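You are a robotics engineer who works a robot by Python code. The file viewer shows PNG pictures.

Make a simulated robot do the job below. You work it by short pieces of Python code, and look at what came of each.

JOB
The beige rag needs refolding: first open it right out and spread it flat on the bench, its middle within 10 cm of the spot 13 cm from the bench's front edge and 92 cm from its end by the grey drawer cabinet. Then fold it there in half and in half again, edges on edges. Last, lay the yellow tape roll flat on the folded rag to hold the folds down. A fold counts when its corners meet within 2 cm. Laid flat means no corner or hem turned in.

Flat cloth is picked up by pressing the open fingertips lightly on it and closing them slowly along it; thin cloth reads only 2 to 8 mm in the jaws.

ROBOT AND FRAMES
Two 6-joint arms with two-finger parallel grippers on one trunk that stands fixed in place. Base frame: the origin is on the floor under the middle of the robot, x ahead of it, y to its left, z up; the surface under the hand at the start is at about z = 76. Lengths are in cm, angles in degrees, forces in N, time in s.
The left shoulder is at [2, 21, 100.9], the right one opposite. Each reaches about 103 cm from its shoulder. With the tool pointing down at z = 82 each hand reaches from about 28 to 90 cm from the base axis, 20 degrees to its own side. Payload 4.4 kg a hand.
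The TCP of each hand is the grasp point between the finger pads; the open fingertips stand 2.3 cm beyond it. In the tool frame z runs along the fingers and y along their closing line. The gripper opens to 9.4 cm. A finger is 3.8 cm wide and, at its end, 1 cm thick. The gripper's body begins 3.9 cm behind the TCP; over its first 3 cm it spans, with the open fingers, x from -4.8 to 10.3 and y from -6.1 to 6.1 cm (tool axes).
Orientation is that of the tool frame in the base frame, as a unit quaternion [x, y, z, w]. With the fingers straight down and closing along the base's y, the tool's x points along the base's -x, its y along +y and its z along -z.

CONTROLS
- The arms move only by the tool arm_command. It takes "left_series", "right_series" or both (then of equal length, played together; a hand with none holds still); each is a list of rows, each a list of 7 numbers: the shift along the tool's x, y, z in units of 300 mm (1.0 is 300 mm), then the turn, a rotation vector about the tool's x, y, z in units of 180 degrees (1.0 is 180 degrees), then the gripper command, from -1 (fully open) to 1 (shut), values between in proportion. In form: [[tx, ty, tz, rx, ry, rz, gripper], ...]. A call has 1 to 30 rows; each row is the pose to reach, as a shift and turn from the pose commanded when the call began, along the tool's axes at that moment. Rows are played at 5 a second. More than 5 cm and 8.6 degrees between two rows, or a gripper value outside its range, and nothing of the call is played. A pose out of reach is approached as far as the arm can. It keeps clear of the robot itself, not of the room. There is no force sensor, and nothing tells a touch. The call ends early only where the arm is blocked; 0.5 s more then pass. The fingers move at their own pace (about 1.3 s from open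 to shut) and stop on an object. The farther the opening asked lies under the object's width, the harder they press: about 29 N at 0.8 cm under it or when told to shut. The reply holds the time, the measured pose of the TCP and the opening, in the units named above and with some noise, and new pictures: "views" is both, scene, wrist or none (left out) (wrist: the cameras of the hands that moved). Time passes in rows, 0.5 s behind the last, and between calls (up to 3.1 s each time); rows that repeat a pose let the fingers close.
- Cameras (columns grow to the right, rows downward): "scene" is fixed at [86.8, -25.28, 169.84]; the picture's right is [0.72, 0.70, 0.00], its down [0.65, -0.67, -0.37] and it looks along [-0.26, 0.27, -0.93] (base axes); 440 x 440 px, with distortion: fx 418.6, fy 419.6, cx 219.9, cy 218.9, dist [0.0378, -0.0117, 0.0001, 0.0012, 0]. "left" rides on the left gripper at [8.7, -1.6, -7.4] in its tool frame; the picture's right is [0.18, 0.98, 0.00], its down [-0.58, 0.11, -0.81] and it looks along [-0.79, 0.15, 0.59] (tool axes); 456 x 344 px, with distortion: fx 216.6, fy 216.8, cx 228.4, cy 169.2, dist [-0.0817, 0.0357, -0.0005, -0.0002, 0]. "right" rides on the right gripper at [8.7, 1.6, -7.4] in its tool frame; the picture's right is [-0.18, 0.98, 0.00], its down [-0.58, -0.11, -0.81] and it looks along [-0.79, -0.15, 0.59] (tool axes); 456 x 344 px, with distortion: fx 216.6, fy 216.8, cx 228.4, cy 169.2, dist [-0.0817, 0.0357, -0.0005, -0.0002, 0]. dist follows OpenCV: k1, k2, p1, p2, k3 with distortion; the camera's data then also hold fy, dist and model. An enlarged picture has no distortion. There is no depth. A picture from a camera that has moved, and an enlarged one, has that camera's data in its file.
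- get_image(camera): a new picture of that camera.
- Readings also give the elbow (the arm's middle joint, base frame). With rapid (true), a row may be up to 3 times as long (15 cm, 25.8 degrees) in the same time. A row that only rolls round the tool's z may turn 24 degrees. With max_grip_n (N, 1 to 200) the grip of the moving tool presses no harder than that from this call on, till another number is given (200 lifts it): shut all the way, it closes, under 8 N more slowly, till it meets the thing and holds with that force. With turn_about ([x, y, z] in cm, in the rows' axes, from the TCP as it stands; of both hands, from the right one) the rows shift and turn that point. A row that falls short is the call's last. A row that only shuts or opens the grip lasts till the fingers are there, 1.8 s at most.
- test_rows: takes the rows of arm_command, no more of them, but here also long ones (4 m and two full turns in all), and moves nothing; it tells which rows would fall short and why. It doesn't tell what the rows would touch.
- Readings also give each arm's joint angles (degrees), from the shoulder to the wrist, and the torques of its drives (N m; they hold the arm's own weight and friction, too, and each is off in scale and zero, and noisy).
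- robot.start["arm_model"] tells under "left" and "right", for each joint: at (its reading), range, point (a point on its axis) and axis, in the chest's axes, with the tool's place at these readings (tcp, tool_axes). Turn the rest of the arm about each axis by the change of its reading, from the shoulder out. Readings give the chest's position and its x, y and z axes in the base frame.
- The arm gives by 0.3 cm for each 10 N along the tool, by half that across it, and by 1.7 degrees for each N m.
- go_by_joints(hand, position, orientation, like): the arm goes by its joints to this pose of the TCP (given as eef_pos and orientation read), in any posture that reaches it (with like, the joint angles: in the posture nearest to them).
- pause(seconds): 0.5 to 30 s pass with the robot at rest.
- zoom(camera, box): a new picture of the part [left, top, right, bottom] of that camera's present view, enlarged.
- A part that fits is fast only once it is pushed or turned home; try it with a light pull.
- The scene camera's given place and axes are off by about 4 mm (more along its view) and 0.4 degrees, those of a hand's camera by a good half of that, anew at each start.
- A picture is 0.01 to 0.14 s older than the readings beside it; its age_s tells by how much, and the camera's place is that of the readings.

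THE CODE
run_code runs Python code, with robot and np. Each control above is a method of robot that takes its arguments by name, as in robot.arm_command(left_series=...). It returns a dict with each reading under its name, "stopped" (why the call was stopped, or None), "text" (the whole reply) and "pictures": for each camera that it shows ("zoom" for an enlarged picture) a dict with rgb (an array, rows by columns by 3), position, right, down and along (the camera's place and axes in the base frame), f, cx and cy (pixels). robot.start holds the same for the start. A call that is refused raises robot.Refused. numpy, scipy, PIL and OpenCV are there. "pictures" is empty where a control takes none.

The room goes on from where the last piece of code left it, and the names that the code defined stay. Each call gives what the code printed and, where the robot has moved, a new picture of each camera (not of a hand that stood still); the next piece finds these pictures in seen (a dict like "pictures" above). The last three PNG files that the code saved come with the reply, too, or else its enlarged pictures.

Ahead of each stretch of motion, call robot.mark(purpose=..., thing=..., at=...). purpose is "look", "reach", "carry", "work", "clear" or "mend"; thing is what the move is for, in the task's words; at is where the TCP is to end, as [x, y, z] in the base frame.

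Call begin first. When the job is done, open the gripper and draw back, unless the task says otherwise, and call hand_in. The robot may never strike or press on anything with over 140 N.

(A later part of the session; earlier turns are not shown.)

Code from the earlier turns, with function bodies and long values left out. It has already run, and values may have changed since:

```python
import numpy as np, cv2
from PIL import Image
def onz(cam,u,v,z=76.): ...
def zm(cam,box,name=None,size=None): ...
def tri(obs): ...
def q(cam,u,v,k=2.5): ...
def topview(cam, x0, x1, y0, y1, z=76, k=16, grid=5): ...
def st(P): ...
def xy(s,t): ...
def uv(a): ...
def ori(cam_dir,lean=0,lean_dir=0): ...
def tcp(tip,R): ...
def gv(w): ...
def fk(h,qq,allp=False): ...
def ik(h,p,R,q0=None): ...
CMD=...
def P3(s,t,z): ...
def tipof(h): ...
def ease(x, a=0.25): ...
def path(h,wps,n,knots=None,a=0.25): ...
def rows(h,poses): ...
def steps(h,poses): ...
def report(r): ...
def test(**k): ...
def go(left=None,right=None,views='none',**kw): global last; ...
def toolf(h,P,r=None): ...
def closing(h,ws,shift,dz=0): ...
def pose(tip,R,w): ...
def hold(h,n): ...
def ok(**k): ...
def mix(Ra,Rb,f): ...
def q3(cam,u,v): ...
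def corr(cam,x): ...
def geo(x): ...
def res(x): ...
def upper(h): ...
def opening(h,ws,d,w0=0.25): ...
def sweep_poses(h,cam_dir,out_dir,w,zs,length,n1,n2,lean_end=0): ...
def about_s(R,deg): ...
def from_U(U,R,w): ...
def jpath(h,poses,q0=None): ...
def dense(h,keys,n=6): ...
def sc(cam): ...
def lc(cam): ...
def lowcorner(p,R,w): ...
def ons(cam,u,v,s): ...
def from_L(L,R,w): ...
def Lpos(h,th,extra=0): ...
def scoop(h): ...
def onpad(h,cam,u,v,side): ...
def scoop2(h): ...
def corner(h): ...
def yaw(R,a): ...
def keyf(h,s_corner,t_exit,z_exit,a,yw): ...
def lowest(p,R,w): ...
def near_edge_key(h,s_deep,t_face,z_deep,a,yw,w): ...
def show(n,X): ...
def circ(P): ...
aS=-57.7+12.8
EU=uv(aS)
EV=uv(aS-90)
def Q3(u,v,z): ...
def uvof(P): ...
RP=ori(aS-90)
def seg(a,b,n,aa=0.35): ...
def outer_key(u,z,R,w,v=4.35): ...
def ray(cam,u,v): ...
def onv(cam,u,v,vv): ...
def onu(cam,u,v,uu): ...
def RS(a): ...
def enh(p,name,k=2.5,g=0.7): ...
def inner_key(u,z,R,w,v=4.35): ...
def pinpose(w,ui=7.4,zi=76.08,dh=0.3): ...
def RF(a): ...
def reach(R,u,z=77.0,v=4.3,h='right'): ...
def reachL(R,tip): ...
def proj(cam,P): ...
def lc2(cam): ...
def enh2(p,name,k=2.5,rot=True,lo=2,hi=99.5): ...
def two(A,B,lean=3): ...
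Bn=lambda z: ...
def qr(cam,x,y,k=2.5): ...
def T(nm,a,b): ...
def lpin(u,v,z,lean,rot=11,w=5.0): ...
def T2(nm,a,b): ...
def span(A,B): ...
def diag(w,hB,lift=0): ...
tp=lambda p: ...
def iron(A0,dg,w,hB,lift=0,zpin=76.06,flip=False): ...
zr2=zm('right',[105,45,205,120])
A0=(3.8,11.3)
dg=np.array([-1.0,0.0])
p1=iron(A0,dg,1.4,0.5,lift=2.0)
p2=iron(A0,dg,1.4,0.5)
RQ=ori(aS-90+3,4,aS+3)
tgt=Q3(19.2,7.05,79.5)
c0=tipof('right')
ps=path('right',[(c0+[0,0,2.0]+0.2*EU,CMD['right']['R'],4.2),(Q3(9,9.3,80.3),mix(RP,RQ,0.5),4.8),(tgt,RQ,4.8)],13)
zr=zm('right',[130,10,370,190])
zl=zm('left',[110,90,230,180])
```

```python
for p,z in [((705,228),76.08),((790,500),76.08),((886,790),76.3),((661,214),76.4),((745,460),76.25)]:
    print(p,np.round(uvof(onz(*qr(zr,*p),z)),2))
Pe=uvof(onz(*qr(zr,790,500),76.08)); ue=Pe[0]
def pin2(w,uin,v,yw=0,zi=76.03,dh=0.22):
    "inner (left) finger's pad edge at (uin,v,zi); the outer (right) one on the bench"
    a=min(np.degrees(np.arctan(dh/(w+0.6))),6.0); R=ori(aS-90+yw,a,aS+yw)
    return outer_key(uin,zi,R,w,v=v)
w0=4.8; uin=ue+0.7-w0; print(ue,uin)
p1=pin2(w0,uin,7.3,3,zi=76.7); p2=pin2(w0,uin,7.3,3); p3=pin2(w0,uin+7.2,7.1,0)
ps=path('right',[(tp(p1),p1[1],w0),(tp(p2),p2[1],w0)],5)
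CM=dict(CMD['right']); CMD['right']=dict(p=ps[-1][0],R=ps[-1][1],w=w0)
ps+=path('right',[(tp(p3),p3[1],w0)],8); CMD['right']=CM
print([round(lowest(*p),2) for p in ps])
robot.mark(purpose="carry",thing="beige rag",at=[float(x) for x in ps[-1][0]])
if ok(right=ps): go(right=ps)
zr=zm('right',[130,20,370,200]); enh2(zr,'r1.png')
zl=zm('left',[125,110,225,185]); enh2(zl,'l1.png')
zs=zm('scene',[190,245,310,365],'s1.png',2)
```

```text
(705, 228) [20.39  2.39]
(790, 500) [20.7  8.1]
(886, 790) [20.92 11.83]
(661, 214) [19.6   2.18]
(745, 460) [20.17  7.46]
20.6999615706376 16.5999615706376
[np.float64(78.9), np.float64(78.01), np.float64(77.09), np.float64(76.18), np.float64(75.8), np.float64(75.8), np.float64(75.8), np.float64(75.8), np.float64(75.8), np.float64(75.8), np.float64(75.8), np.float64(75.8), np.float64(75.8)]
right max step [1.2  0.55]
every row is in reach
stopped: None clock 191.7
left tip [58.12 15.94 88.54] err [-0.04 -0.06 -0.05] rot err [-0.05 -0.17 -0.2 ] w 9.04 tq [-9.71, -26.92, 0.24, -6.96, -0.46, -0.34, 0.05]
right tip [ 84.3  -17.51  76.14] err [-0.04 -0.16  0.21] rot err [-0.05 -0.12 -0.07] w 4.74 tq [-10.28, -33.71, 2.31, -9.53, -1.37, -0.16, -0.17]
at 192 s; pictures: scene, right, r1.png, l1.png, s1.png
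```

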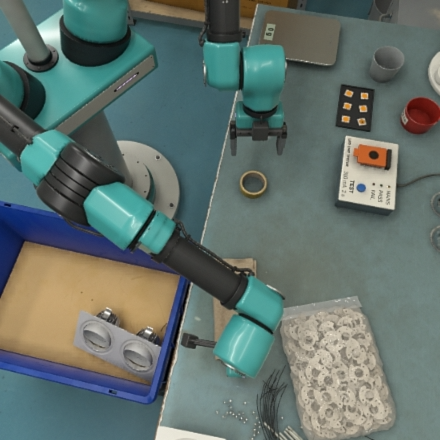

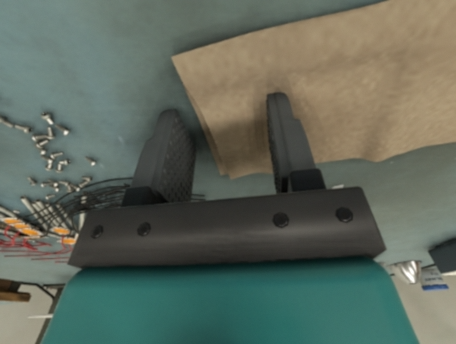

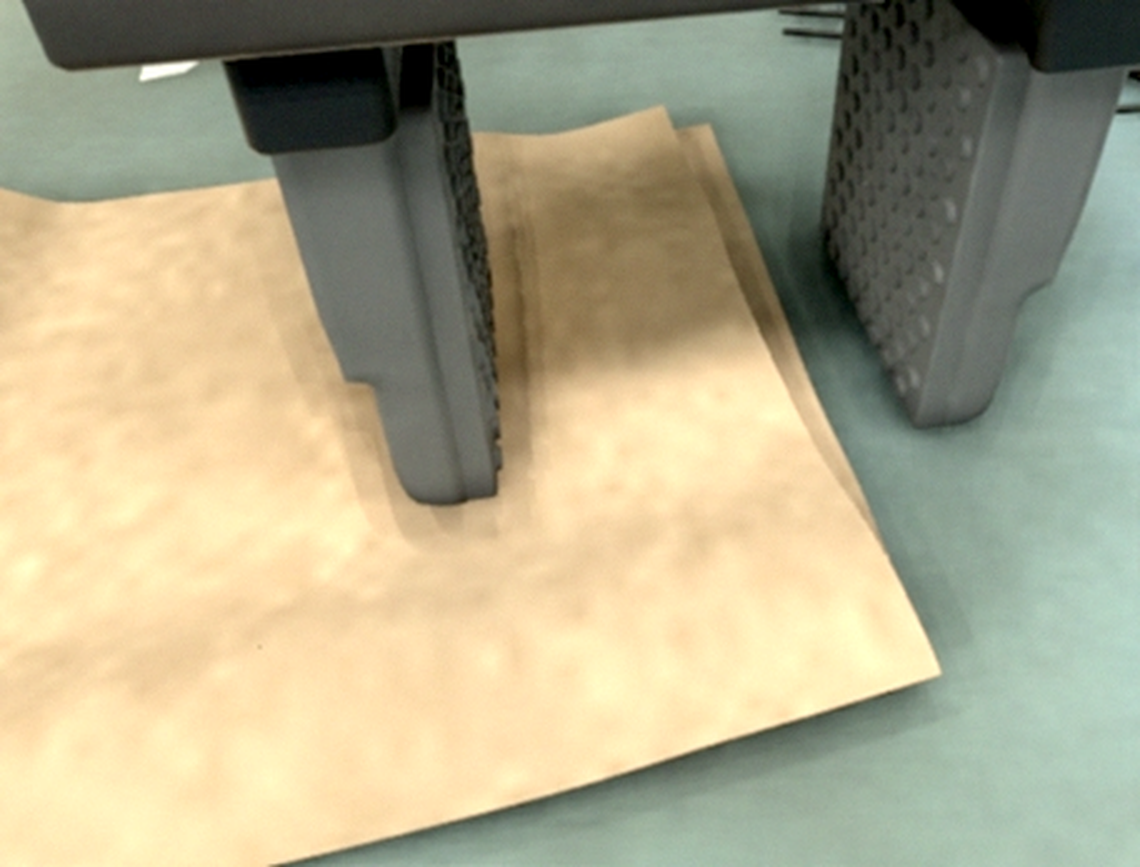

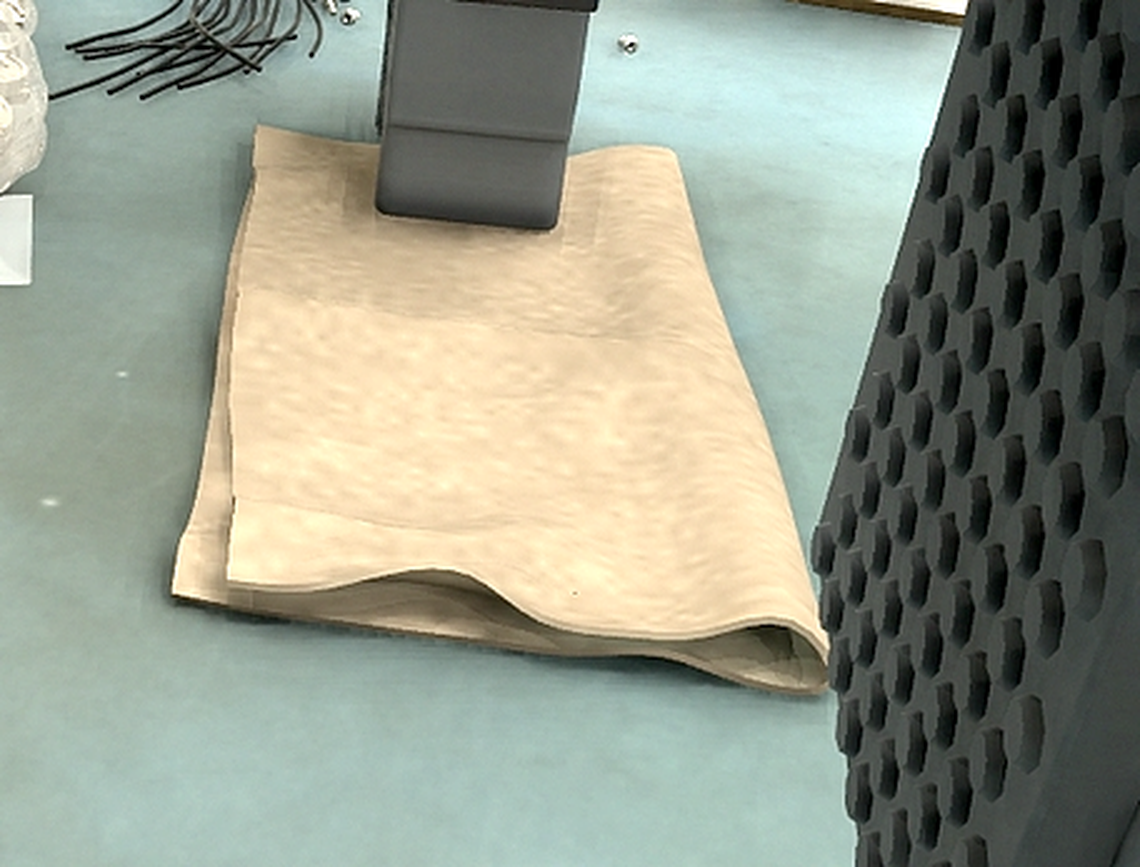

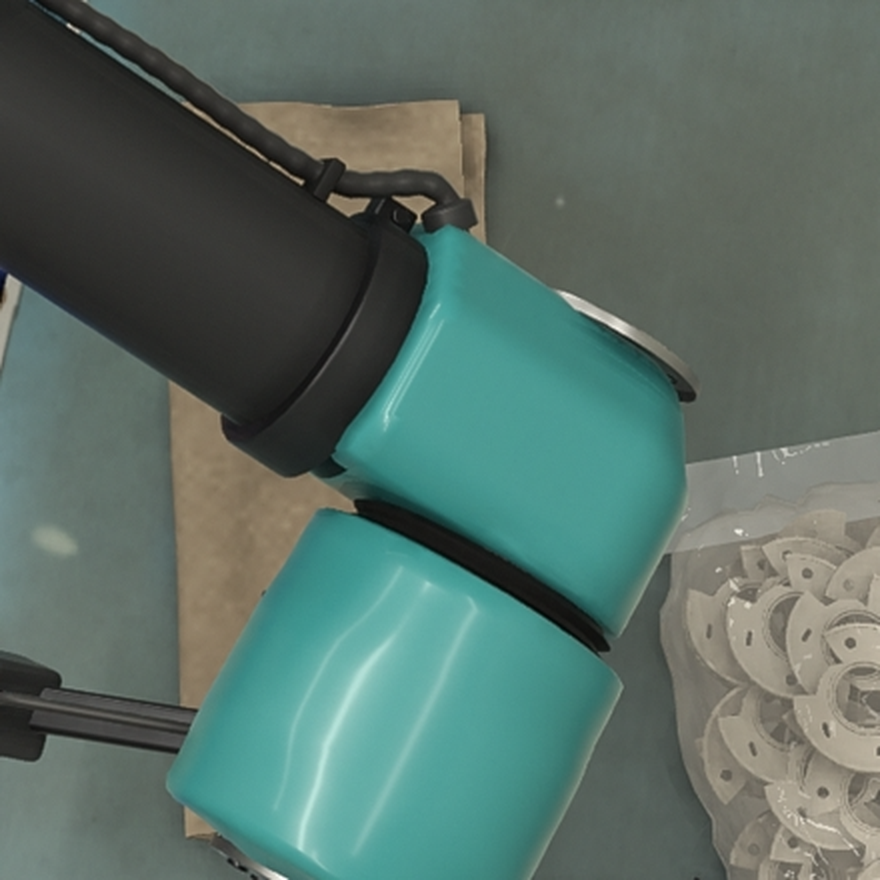

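```python
UI=uin+7.2
robot.mark(purpose="reach",thing="beige rag",at=[float(x) for x in pin2(0.45,UI,7.1)[0]])
ps=[pin2(w,UI,7.1,zi=76.02) for w in (4.3,3.85,3.4,2.95,2.5,2.05)]
if ok(right=ps): go(right=ps)
zr=zm('right',[130,20,370,200]); enh2(zr,'r1.png')
zl=zm('left',[125,110,225,185]); enh2(zl,'l1.png')
```

```text
right max step [0.24 0.69]
every row is in reach
stopped: None clock 193.3
left tip [58.13 15.92 88.54] err [-0.03 -0.08 -0.05] rot err [-0.05 -0.17 -0.2 ] w 9.04 tq [-10.18, -27.15, -0.01, -6.43, -0.68, -0.37, 0.14]
right tip [ 83.68 -16.78  76.29] err [ 0.3  -0.39  0.35] rot err [-0.32 -0.49 -0.03] w 2.07 tq [-14.88, -31.27, 2.12, -7.14, 0.15, 0.25, -0.19]
at 193 s; pictures: scene, right, r1.png, l1.png
```

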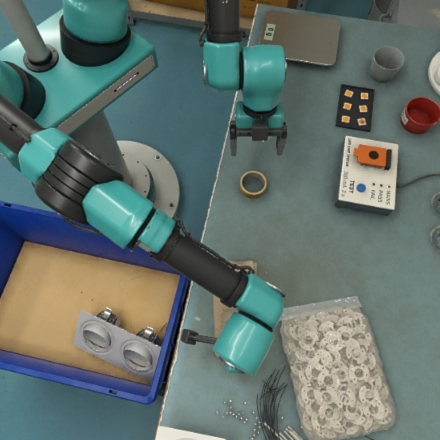

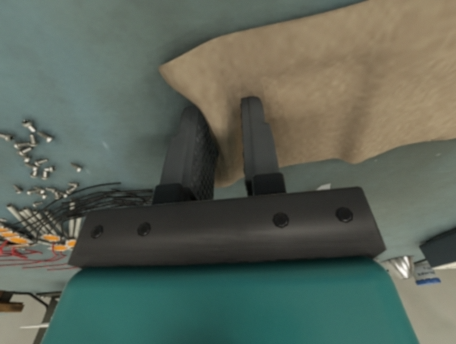

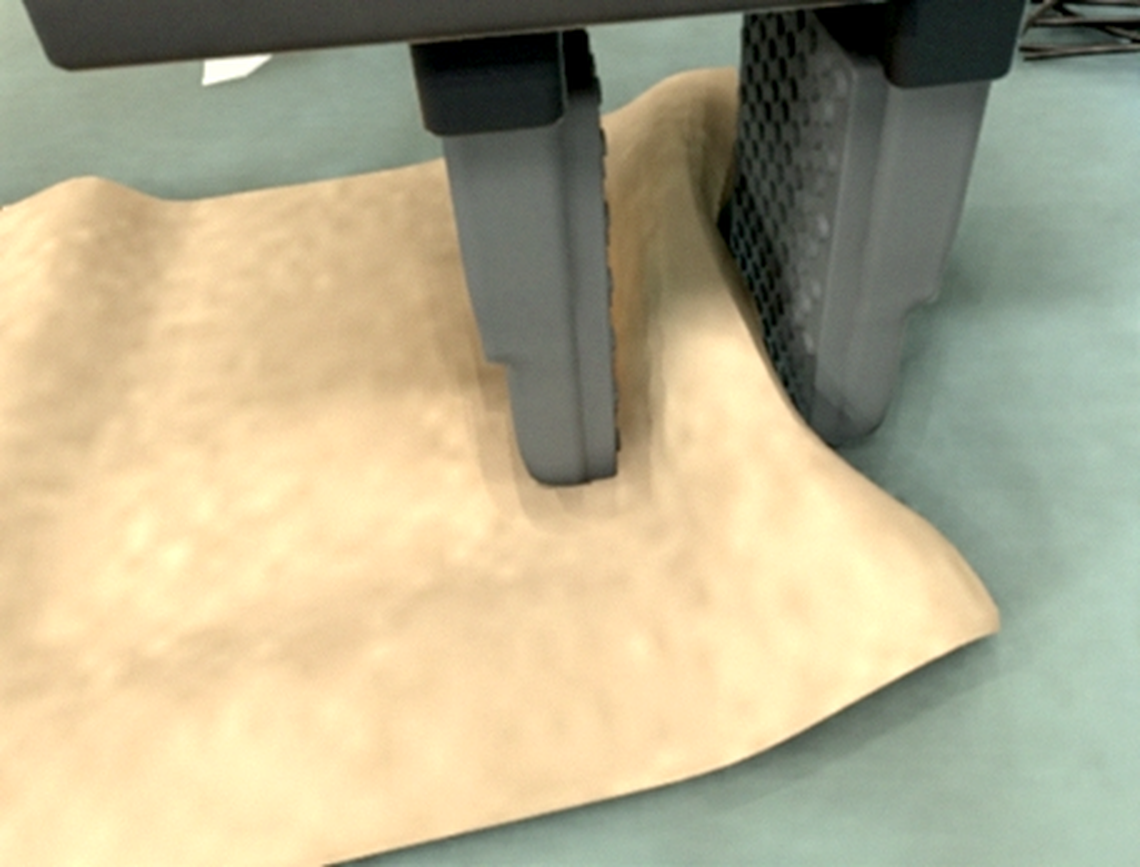

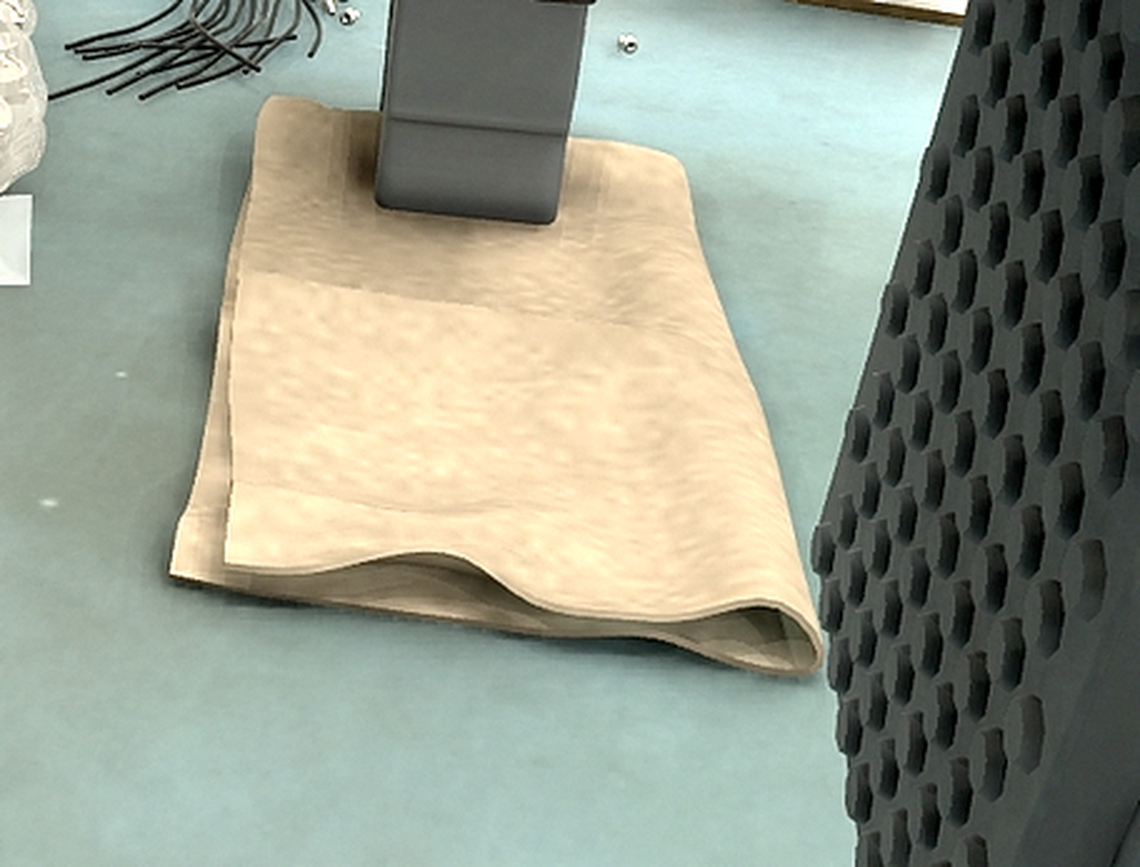

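```python
ps=[pin2(w,UI,7.1,zi=z) for w,z in ((1.6,76.02),(1.2,76.0),(0.85,75.99),(0.42,75.98),(0.42,76.15))]
if ok(right=ps): go(right=ps)
W=0.42
robot.mark(purpose="work",thing="beige rag",at=[float(x) for x in tcp(Q3(21.4,7.1,80.5),RP)])
ps=path('right',[(Q3(23.9,7.1,77.4),RF(5),W),(Q3(23.0,7.1,79.1),RF(2),W),(Q3(21.5,7.1,80.6),RP,W)],7)
if ok(right=ps): go(right=ps)
zr=zm('right',[130,0,380,190]); enh2(zr,'r1.png')
zl=zm('left',[125,115,231,195]); enh2(zl,'l1.png')
zs=zm('scene',[190,245,310,365],'s1.png',2)
```

```text
right max step [0.21 0.96]
every row is in reach
stopped: None clock 195.5
left tip [58.12 15.95 88.53] err [-0.04 -0.05 -0.06] rot err [-0.05 -0.17 -0.2 ] w 9.04 tq [-10.2, -26.82, 0.09, -6.62, -0.56, -0.36, 0.04]
right tip [ 83.   -15.92  76.1 ] err [ 0.21 -0.12 -0.03] rot err [-0.02 -0.03  0.27] w 0.42 tq [-13.32, -33.06, 2.32, -7.94, -0.65, 0.22, -0.22]
right max step [1.08 1.58]
every row is in reach
stopped: None clock 197.2
left tip [58.13 15.94 88.53] err [-0.03 -0.06 -0.06] rot err [-0.05 -0.17 -0.2 ] w 9.04 tq [-9.94, -27.19, 0.18, -6.38, -0.61, -0.4, 0.13]
right tip [ 81.09 -14.01  80.59] err [ 0.09  0.02 -0.01] rot err [0.02 0.26 0.08] w 0.41 tq [-13.21, -34.26, 2.42, -9.82, -0.76, 0.12, -0.26]
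at 197 s; pictures: scene, right, r1.png, l1.png, s1.png
```

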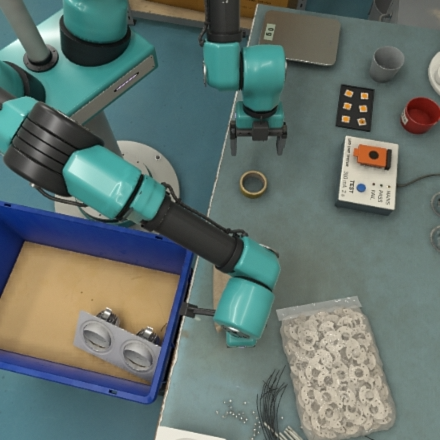

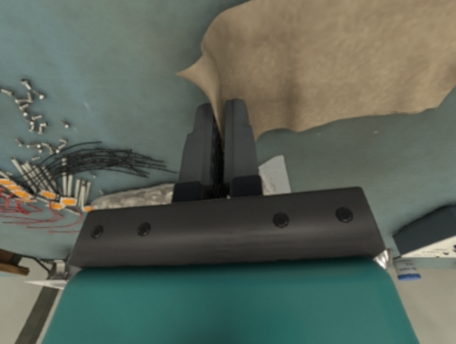

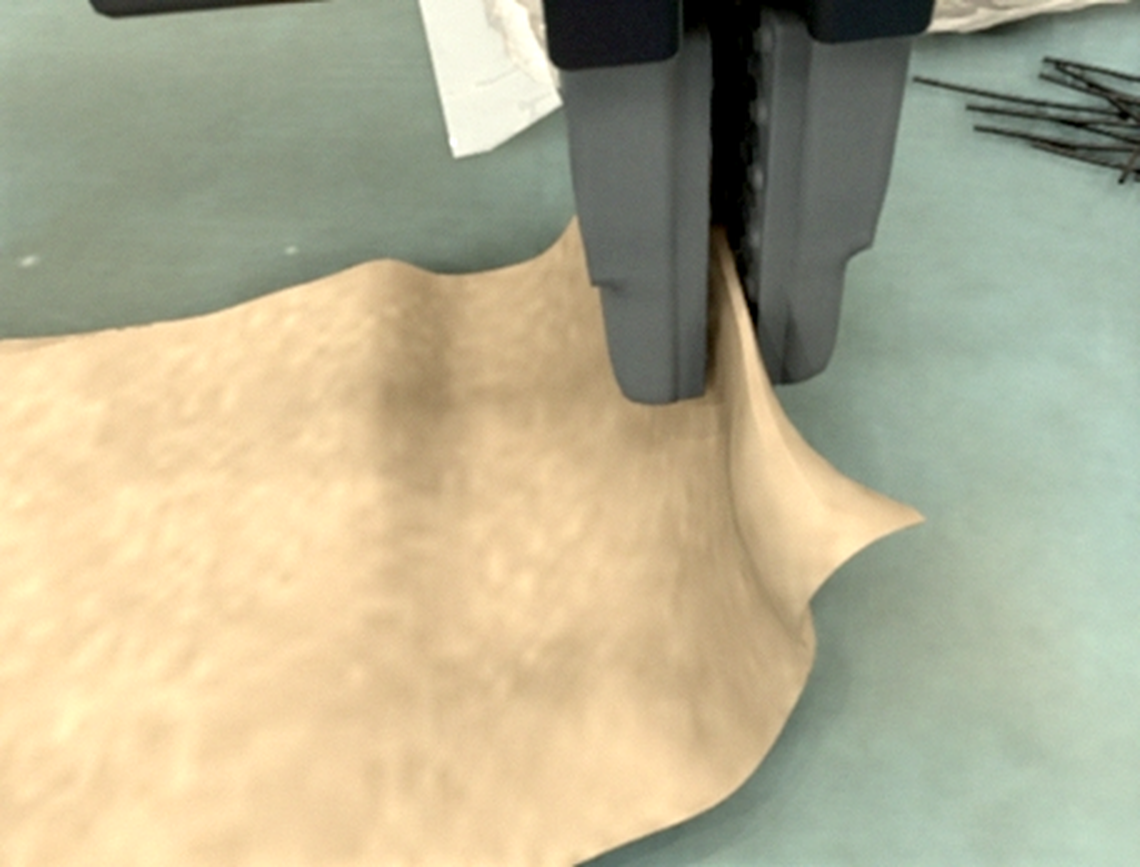

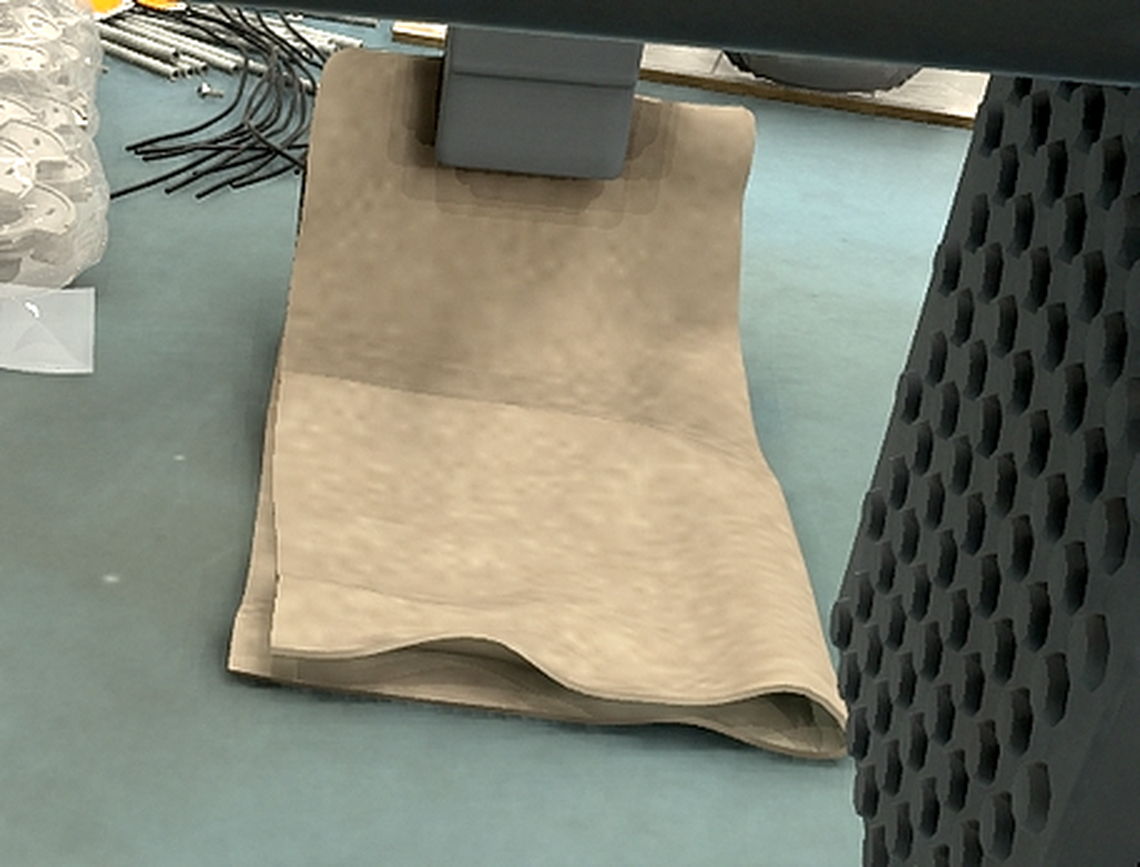

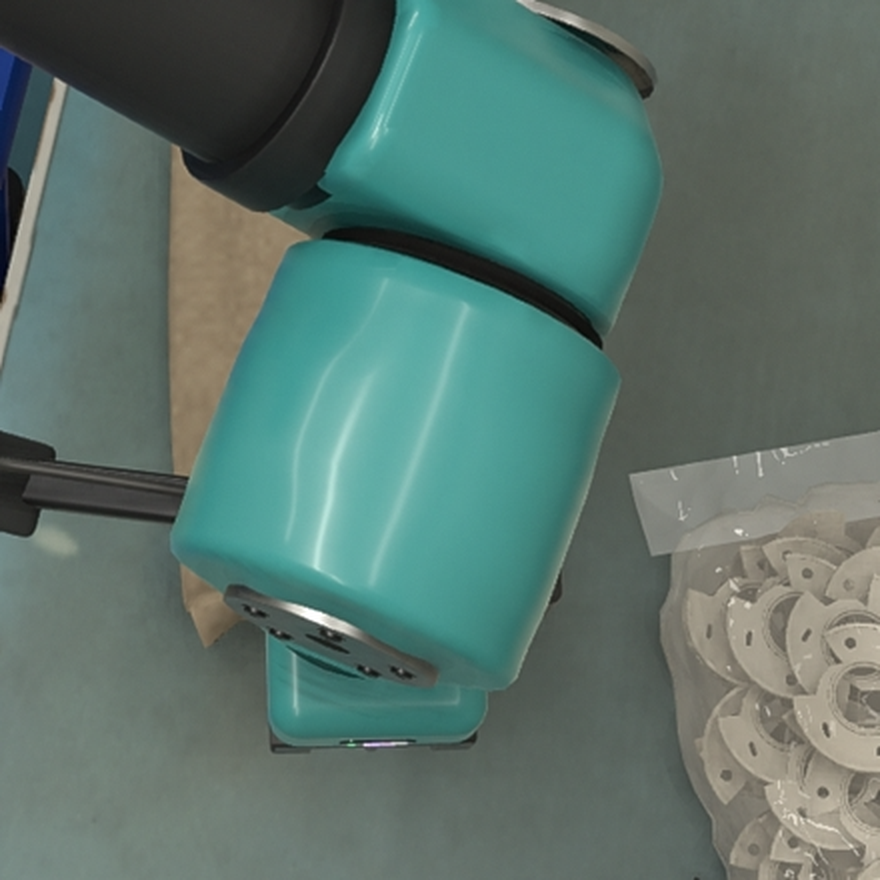

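```python
zl=zm('left',[125,115,231,195]); enh2(zl,'zl.png',rot=True)
zs=zm('scene',[250,215,330,295]); 
r=robot.get_image(camera='scene'); Image.fromarray(r['pictures']['scene']['rgb']).resize((880,880),Image.LANCZOS).save('scene.png')
r=robot.get_image(camera='right'); Image.fromarray(r['pictures']['right']['rgb']).resize((912,688),Image.LANCZOS).save('right.png')
print(proj(sc(robot.get_image(camera='scene')['pictures']['scene']),Q3(12,7,76)))
print(uvof(tipof('right')),tipof('right'))
```

```text
(np.float64(235.76648054424578), np.float64(285.3610027410985))
[21.5  7.1] [ 81.01 -14.03  80.6 ]
at 197 s; pictures: zl.png, scene.png, right.png
```

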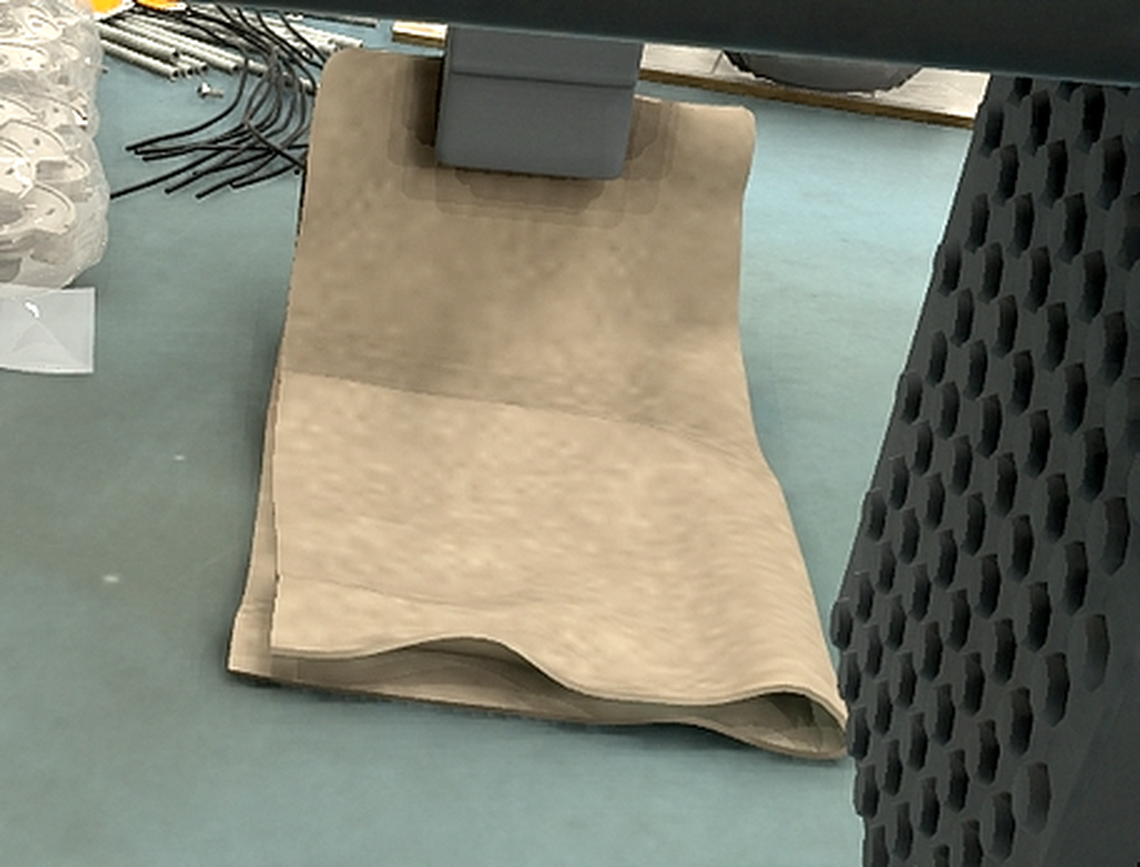

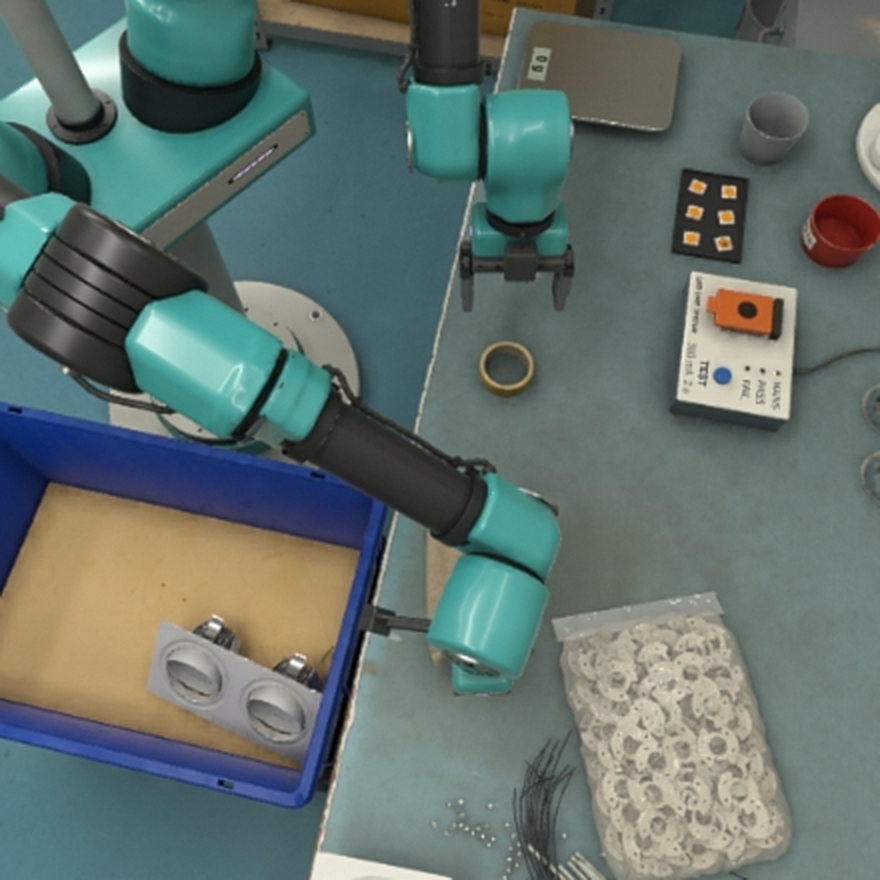

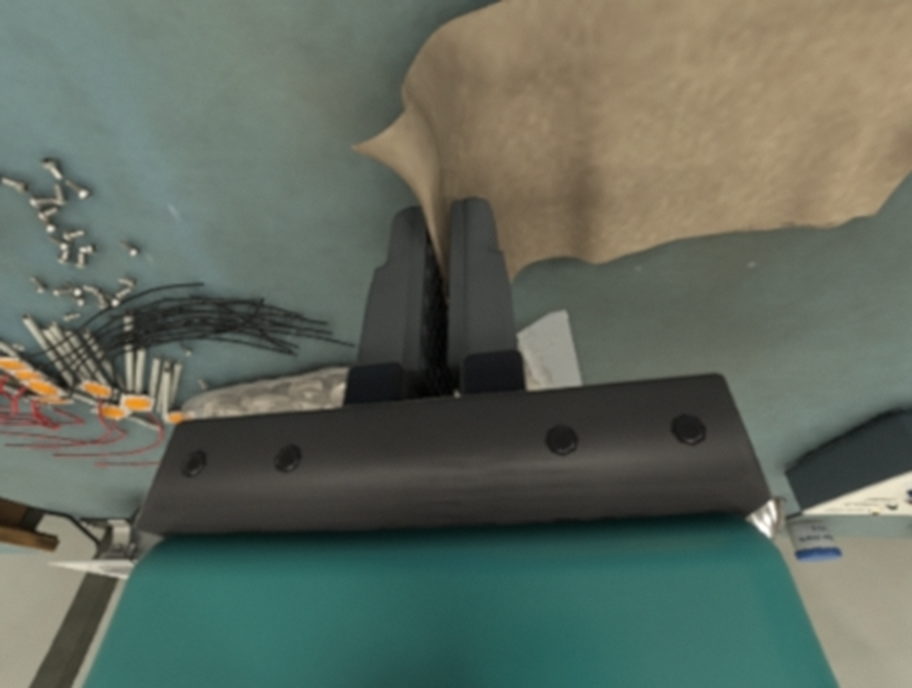

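```python
L=lc2(zl)
for nm,(x,y),h in [('bot far',(229,668),0.1),('top far',(272,652),0.45),('near loop',(845,745),0.4),('bot mid',(560,712),0.1),('top mid',(600,695),0.5),('far edge',(280,375),0.3)]:
    P=onz(*qr(L,x,y),75.97+h); print(nm,np.round(uvof(P),2))
wps=[(Q3(19.6,7.1,81.9),RS(3),0.42),(Q3(17,7.15,82.4),RS(8),0.42),(Q3(14.6,7.2,81.9),RS(14),0.42),(Q3(12.7,7.25,80.6),RS(19),0.42),(Q3(11.7,7.3,79.3),RS(22),0.42)]
ps=path('right',wps,16)
ok(left=hold('left',16),right=ps)
```

```text
bot far [5.99 2.39]
top far [6.07 3.06]
near loop [ 5.58 11.95]
bot mid [5.96 7.68]
top mid [5.96 8.25]
far edge [17.71  2.39]
left max step [0. 0.]
right max step [1.06 2.31]
every row is in reach
at 197 s; pictures: scene
```

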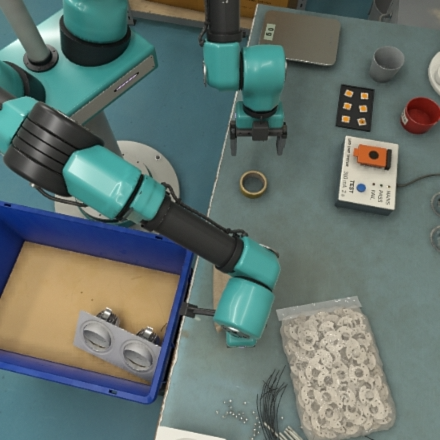

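```python
wps=[(Q3(19.4,7.1,81.7),RS(3),0.42),(Q3(16.7,7.15,82.15),RS(8),0.42),(Q3(14.3,7.2,81.65),RS(14),0.42),(Q3(12.4,7.25,80.4),RS(19),0.42),(Q3(11.4,7.3,79.1),RS(22),0.42)]
ps=path('right',wps,14)
if ok(left=hold('left',14),right=ps):
    robot.mark(purpose='work',thing='beige rag (second fold)',at=[float(x) for x in ps[-1][0]])
    go(right=ps)
zl=zm('left',[125,115,231,195]); enh2(zl,'zl.png',rot=True)
zr=zm('right',[130,0,342,160]); enh2(zr,'zr.png',rot=True)
```

```text
left max step [0. 0.]
right max step [1.22 2.67]
every row is in reach
stopped: None clock 200.2
left tip [58.13 15.94 88.53] err [-0.03 -0.06 -0.06] rot err [-0.05 -0.17 -0.2 ] w 9.04 tq [-10.03, -27.2, 0.09, -6.46, -0.56, -0.37, 0.13]
right tip [73.81 -6.95 79.15] err [0.11 0.09 0.05] rot err [-0.07  0.25 -0.  ] w 0.43 tq [-11.05, -31.15, 2.56, -7.1, -0.7, 0.17, -0.25]
at 200 s; pictures: scene, right, zl.png, zr.png
```

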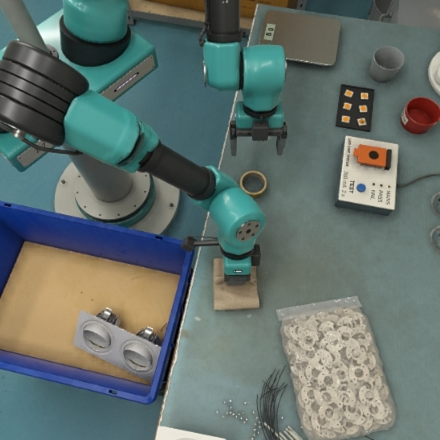

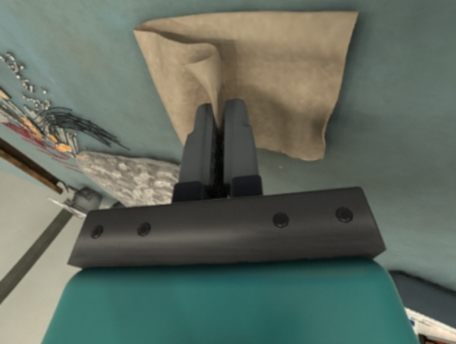

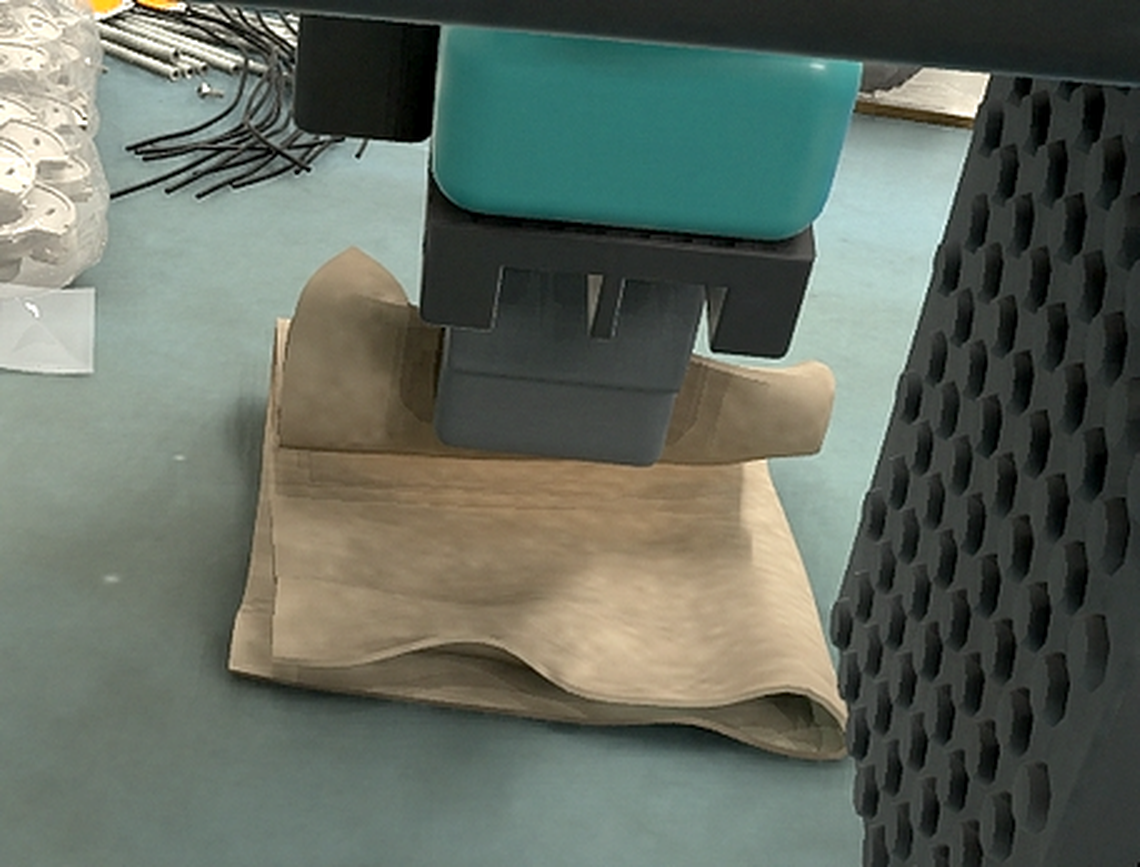

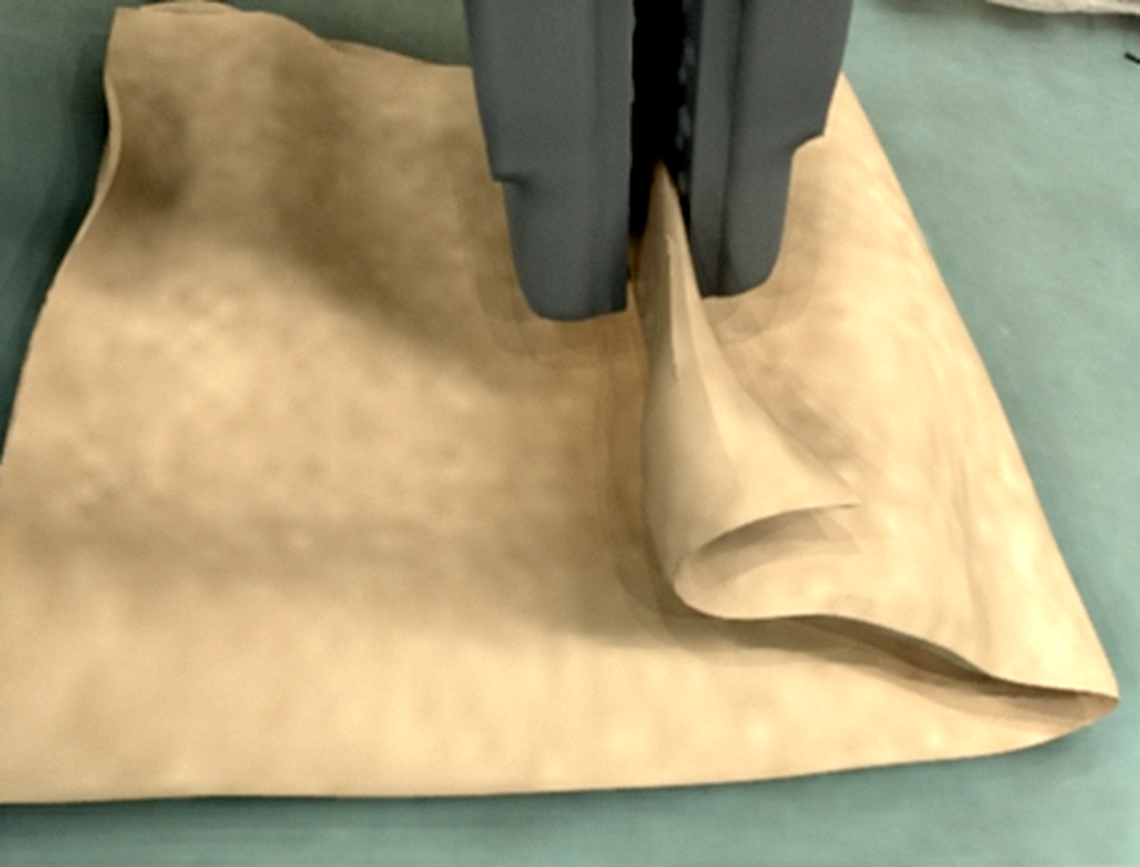

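```python
zr=zm('right',[120,0,372,190]); enh2(zr,'zr.png',rot=True)
zs=zm('scene',[200,245,275,320]); enh2(zs,'zs.png',rot=False,k=2)
print(zr['rgb'].shape,zs['rgb'].shape)
```

```text
(347, 456, 3) (440, 440, 3)
at 200 s; pictures: zr.png, zs.png
```

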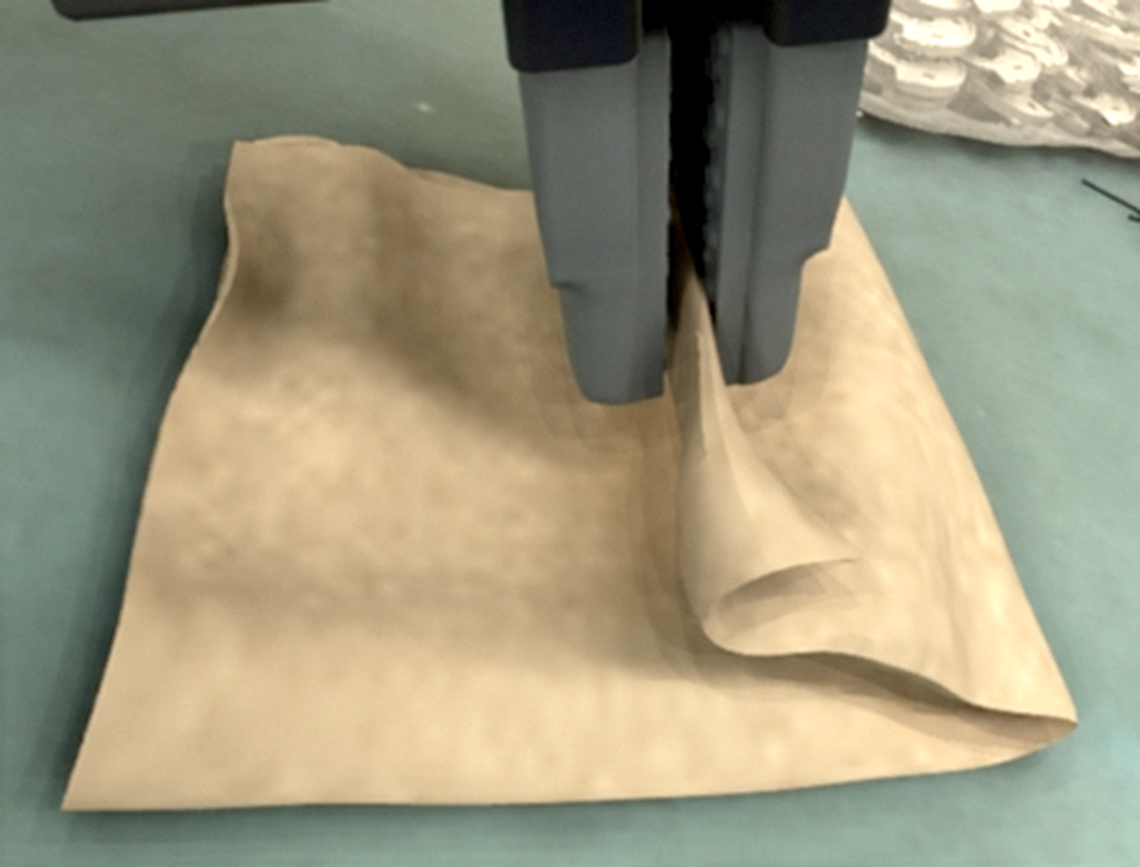

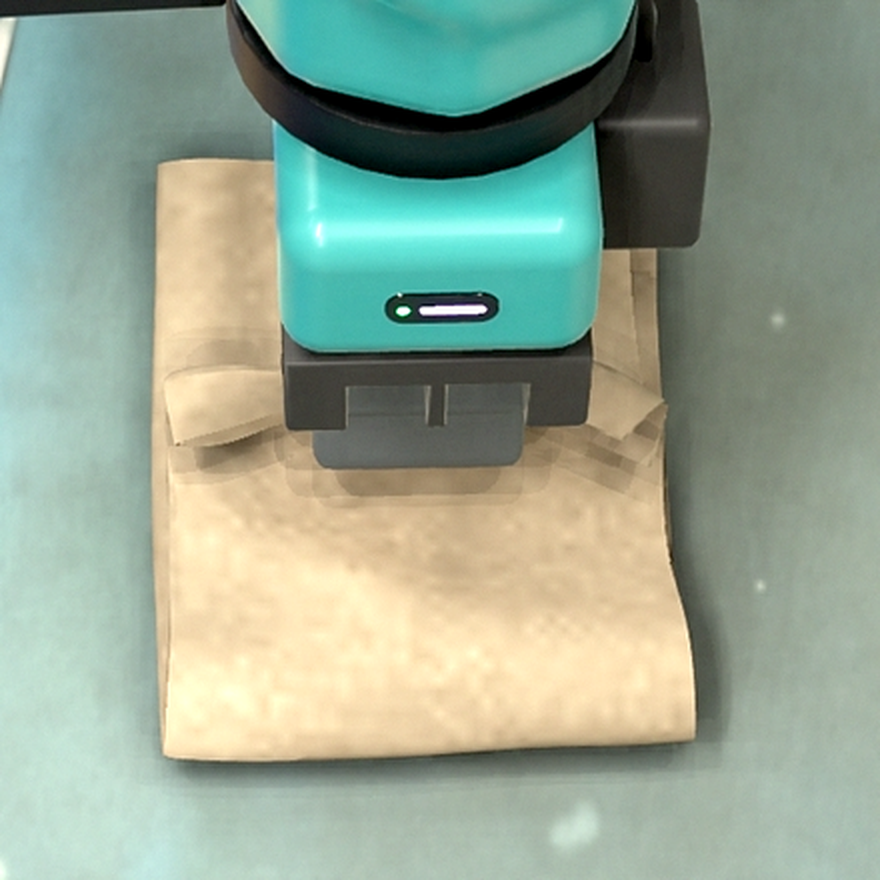

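```python
S=sc(zs); L=lc2(zl)
def TT(nm,obs):
    X,e=tri(obs); print(nm,np.round(uvof(X),2),round(X[2]-75.97,2),e); return X
TT('base near',[q(S,159,162,2),qr(zr,63,809)])
TT('base near L',[q(S,159,162,2),qr(zr,63,809),qr(L,848,735)])
TT('hinge near',[q(S,165,757,2),qr(zr,1077,722)])
TT('flap near corner',[q(S,177,445,2),qr(zr,855,560)])
TT('top far',[qr(L,272,660),qr(zr,234,143)])
for nm,(x,y),h in [('base near',(159,162),0.6),('hinge near',(165,757),0.9),('hinge far',(695,738),1.0),('far edge',(658,260),0.1),('flap far c1',(667,403),3),('flap far c2',(622,438),3)]:
    print(nm,np.round(uvof(onz(*q(S,x,y,2),75.97+h)),2))
print(uvof(tipof('right')))
print('finger',np.round(uvof(onz(*q(S,417,468,2),79.1+0.35)),2))
```

```text
base near [ 5.79 12.03] 0.55 [0.05, 0.05]
base near L [ 5.78 12.02] 0.48 [0.05, 0.05, 0.01]
hinge near [17.45 11.96] 0.9 [0.02, 0.02]
flap near corner [12.27 11.67] 4.11 [0.01, 0.01]
top far [5.72 3.01] 0.62 [0.11, 0.11]
base near [ 5.76 12.  ]
hinge near [17.46 11.98]
hinge far [17.26  2.02]
far edge [7.76 2.21]
flap far c1 [11.33  2.43]
flap far c2 [11.99  3.31]
[11.4  7.3]
finger [12.62  7.2 ]
at 200 s; pictures: none, as the robot has not moved
```

```python
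def plen(P): P=np.array(P); return np.linalg.norm(np.diff(P,axis=0),axis=1).sum()
base=[(63,809),(300,805),(600,800),(850,781),(980,768),(1040,750),(1077,722)]
flap=[(1077,722),(1040,714),(980,707),(930,680),(880,660),(830,653),(770,656),(735,652),(712,638),(705,620),(720,595),(750,577),(800,564),(855,560)]
B=[onv(*qr(zr,x,y),12.0) for x,y in base]; F=[onv(*qr(zr,x,y),vv) for (x,y),vv in zip(flap,np.linspace(11.96,11.67,len(flap)))]
print(np.round(B,2)); print(np.round(F,2)); print(plen(B),plen(F))
TT('flap near low',[qr(zr,712,638),qr(L,820,450)])
TT('flap near top',[qr(zr,720,595),qr(L,826,365)])
TT('flap far top',[q(S,667,403,2),qr(L,353,247)])
TT('flap far top2',[q(S,622,438,2),qr(L,353,247)])
```

```text
[[ 5.82 12.   76.34]
 [ 7.88 12.   76.07]
 [11.2  12.   75.62]
 [14.58 12.   75.63]
 [16.58 12.   75.75]
 [17.27 12.   76.21]
 [17.28 12.   77.03]]
[[17.4  11.96 76.92]
 [16.6  11.94 77.16]
 [15.5  11.92 77.38]
 [14.32 11.89 78.07]
 [13.38 11.87 78.52]
 [12.69 11.85 78.64]
 [12.02 11.83 78.55]
 [11.6  11.8  78.6 ]
 [11.24 11.78 78.84]
 [11.03 11.76 79.14]
 [11.01 11.74 79.56]
 [11.21 11.71 79.84]
 [11.65 11.69 80.04]
 [12.25 11.67 80.09]]
12.463221234411824 8.816077994759288
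flap near low [11.15 11.89] 2.92 [0.09, 0.09]
flap near top [10.71 11.91] 4.41 [0.26, 0.26]
flap far top [11.93  3.15] 5.45 [0.49, 0.49]
flap far top2 [12.51  3.57] 5.2 [0.07, 0.07]
at 200 s; pictures: none, as the robot has not moved
```

```python
z1=zm('right',[170,40,250,140]); enh2(z1,'z1.png',rot=True)
z2=zm('left',[150,145,215,185]); enh2(z2,'z2.png',rot=True)
z3=zm('scene',[208,265,268,295]); enh2(z3,'z3.png',rot=False)
for p in [(690,270),(700,330),(705,455),(745,480),(800,525)]:
    print(p,[np.round(onv(*qr(zr,*p),vv),2) for vv in (9.2,10,11)])
```

```text
(690, 270) [array([10.61,  9.2 , 81.19]), array([10.09, 10.  , 81.94]), array([ 9.45, 11.  , 82.87])]
(700, 330) [array([11.1 ,  9.2 , 80.33]), array([10.53, 10.  , 81.17]), array([ 9.81, 11.  , 82.24])]
(705, 455) [array([12.15,  9.2 , 78.1 ]), array([11.45, 10.  , 79.22]), array([10.58, 11.  , 80.62])]
(745, 480) [array([12.96,  9.2 , 77.62]), array([12.16, 10.  , 78.8 ]), array([11.16, 11.  , 80.27])]
(800, 525) [array([14.33,  9.2 , 76.64]), array([13.36, 10.  , 77.94]), array([12.16, 11.  , 79.55])]
at 200 s; pictures: z1.png, z2.png, z3.png
```

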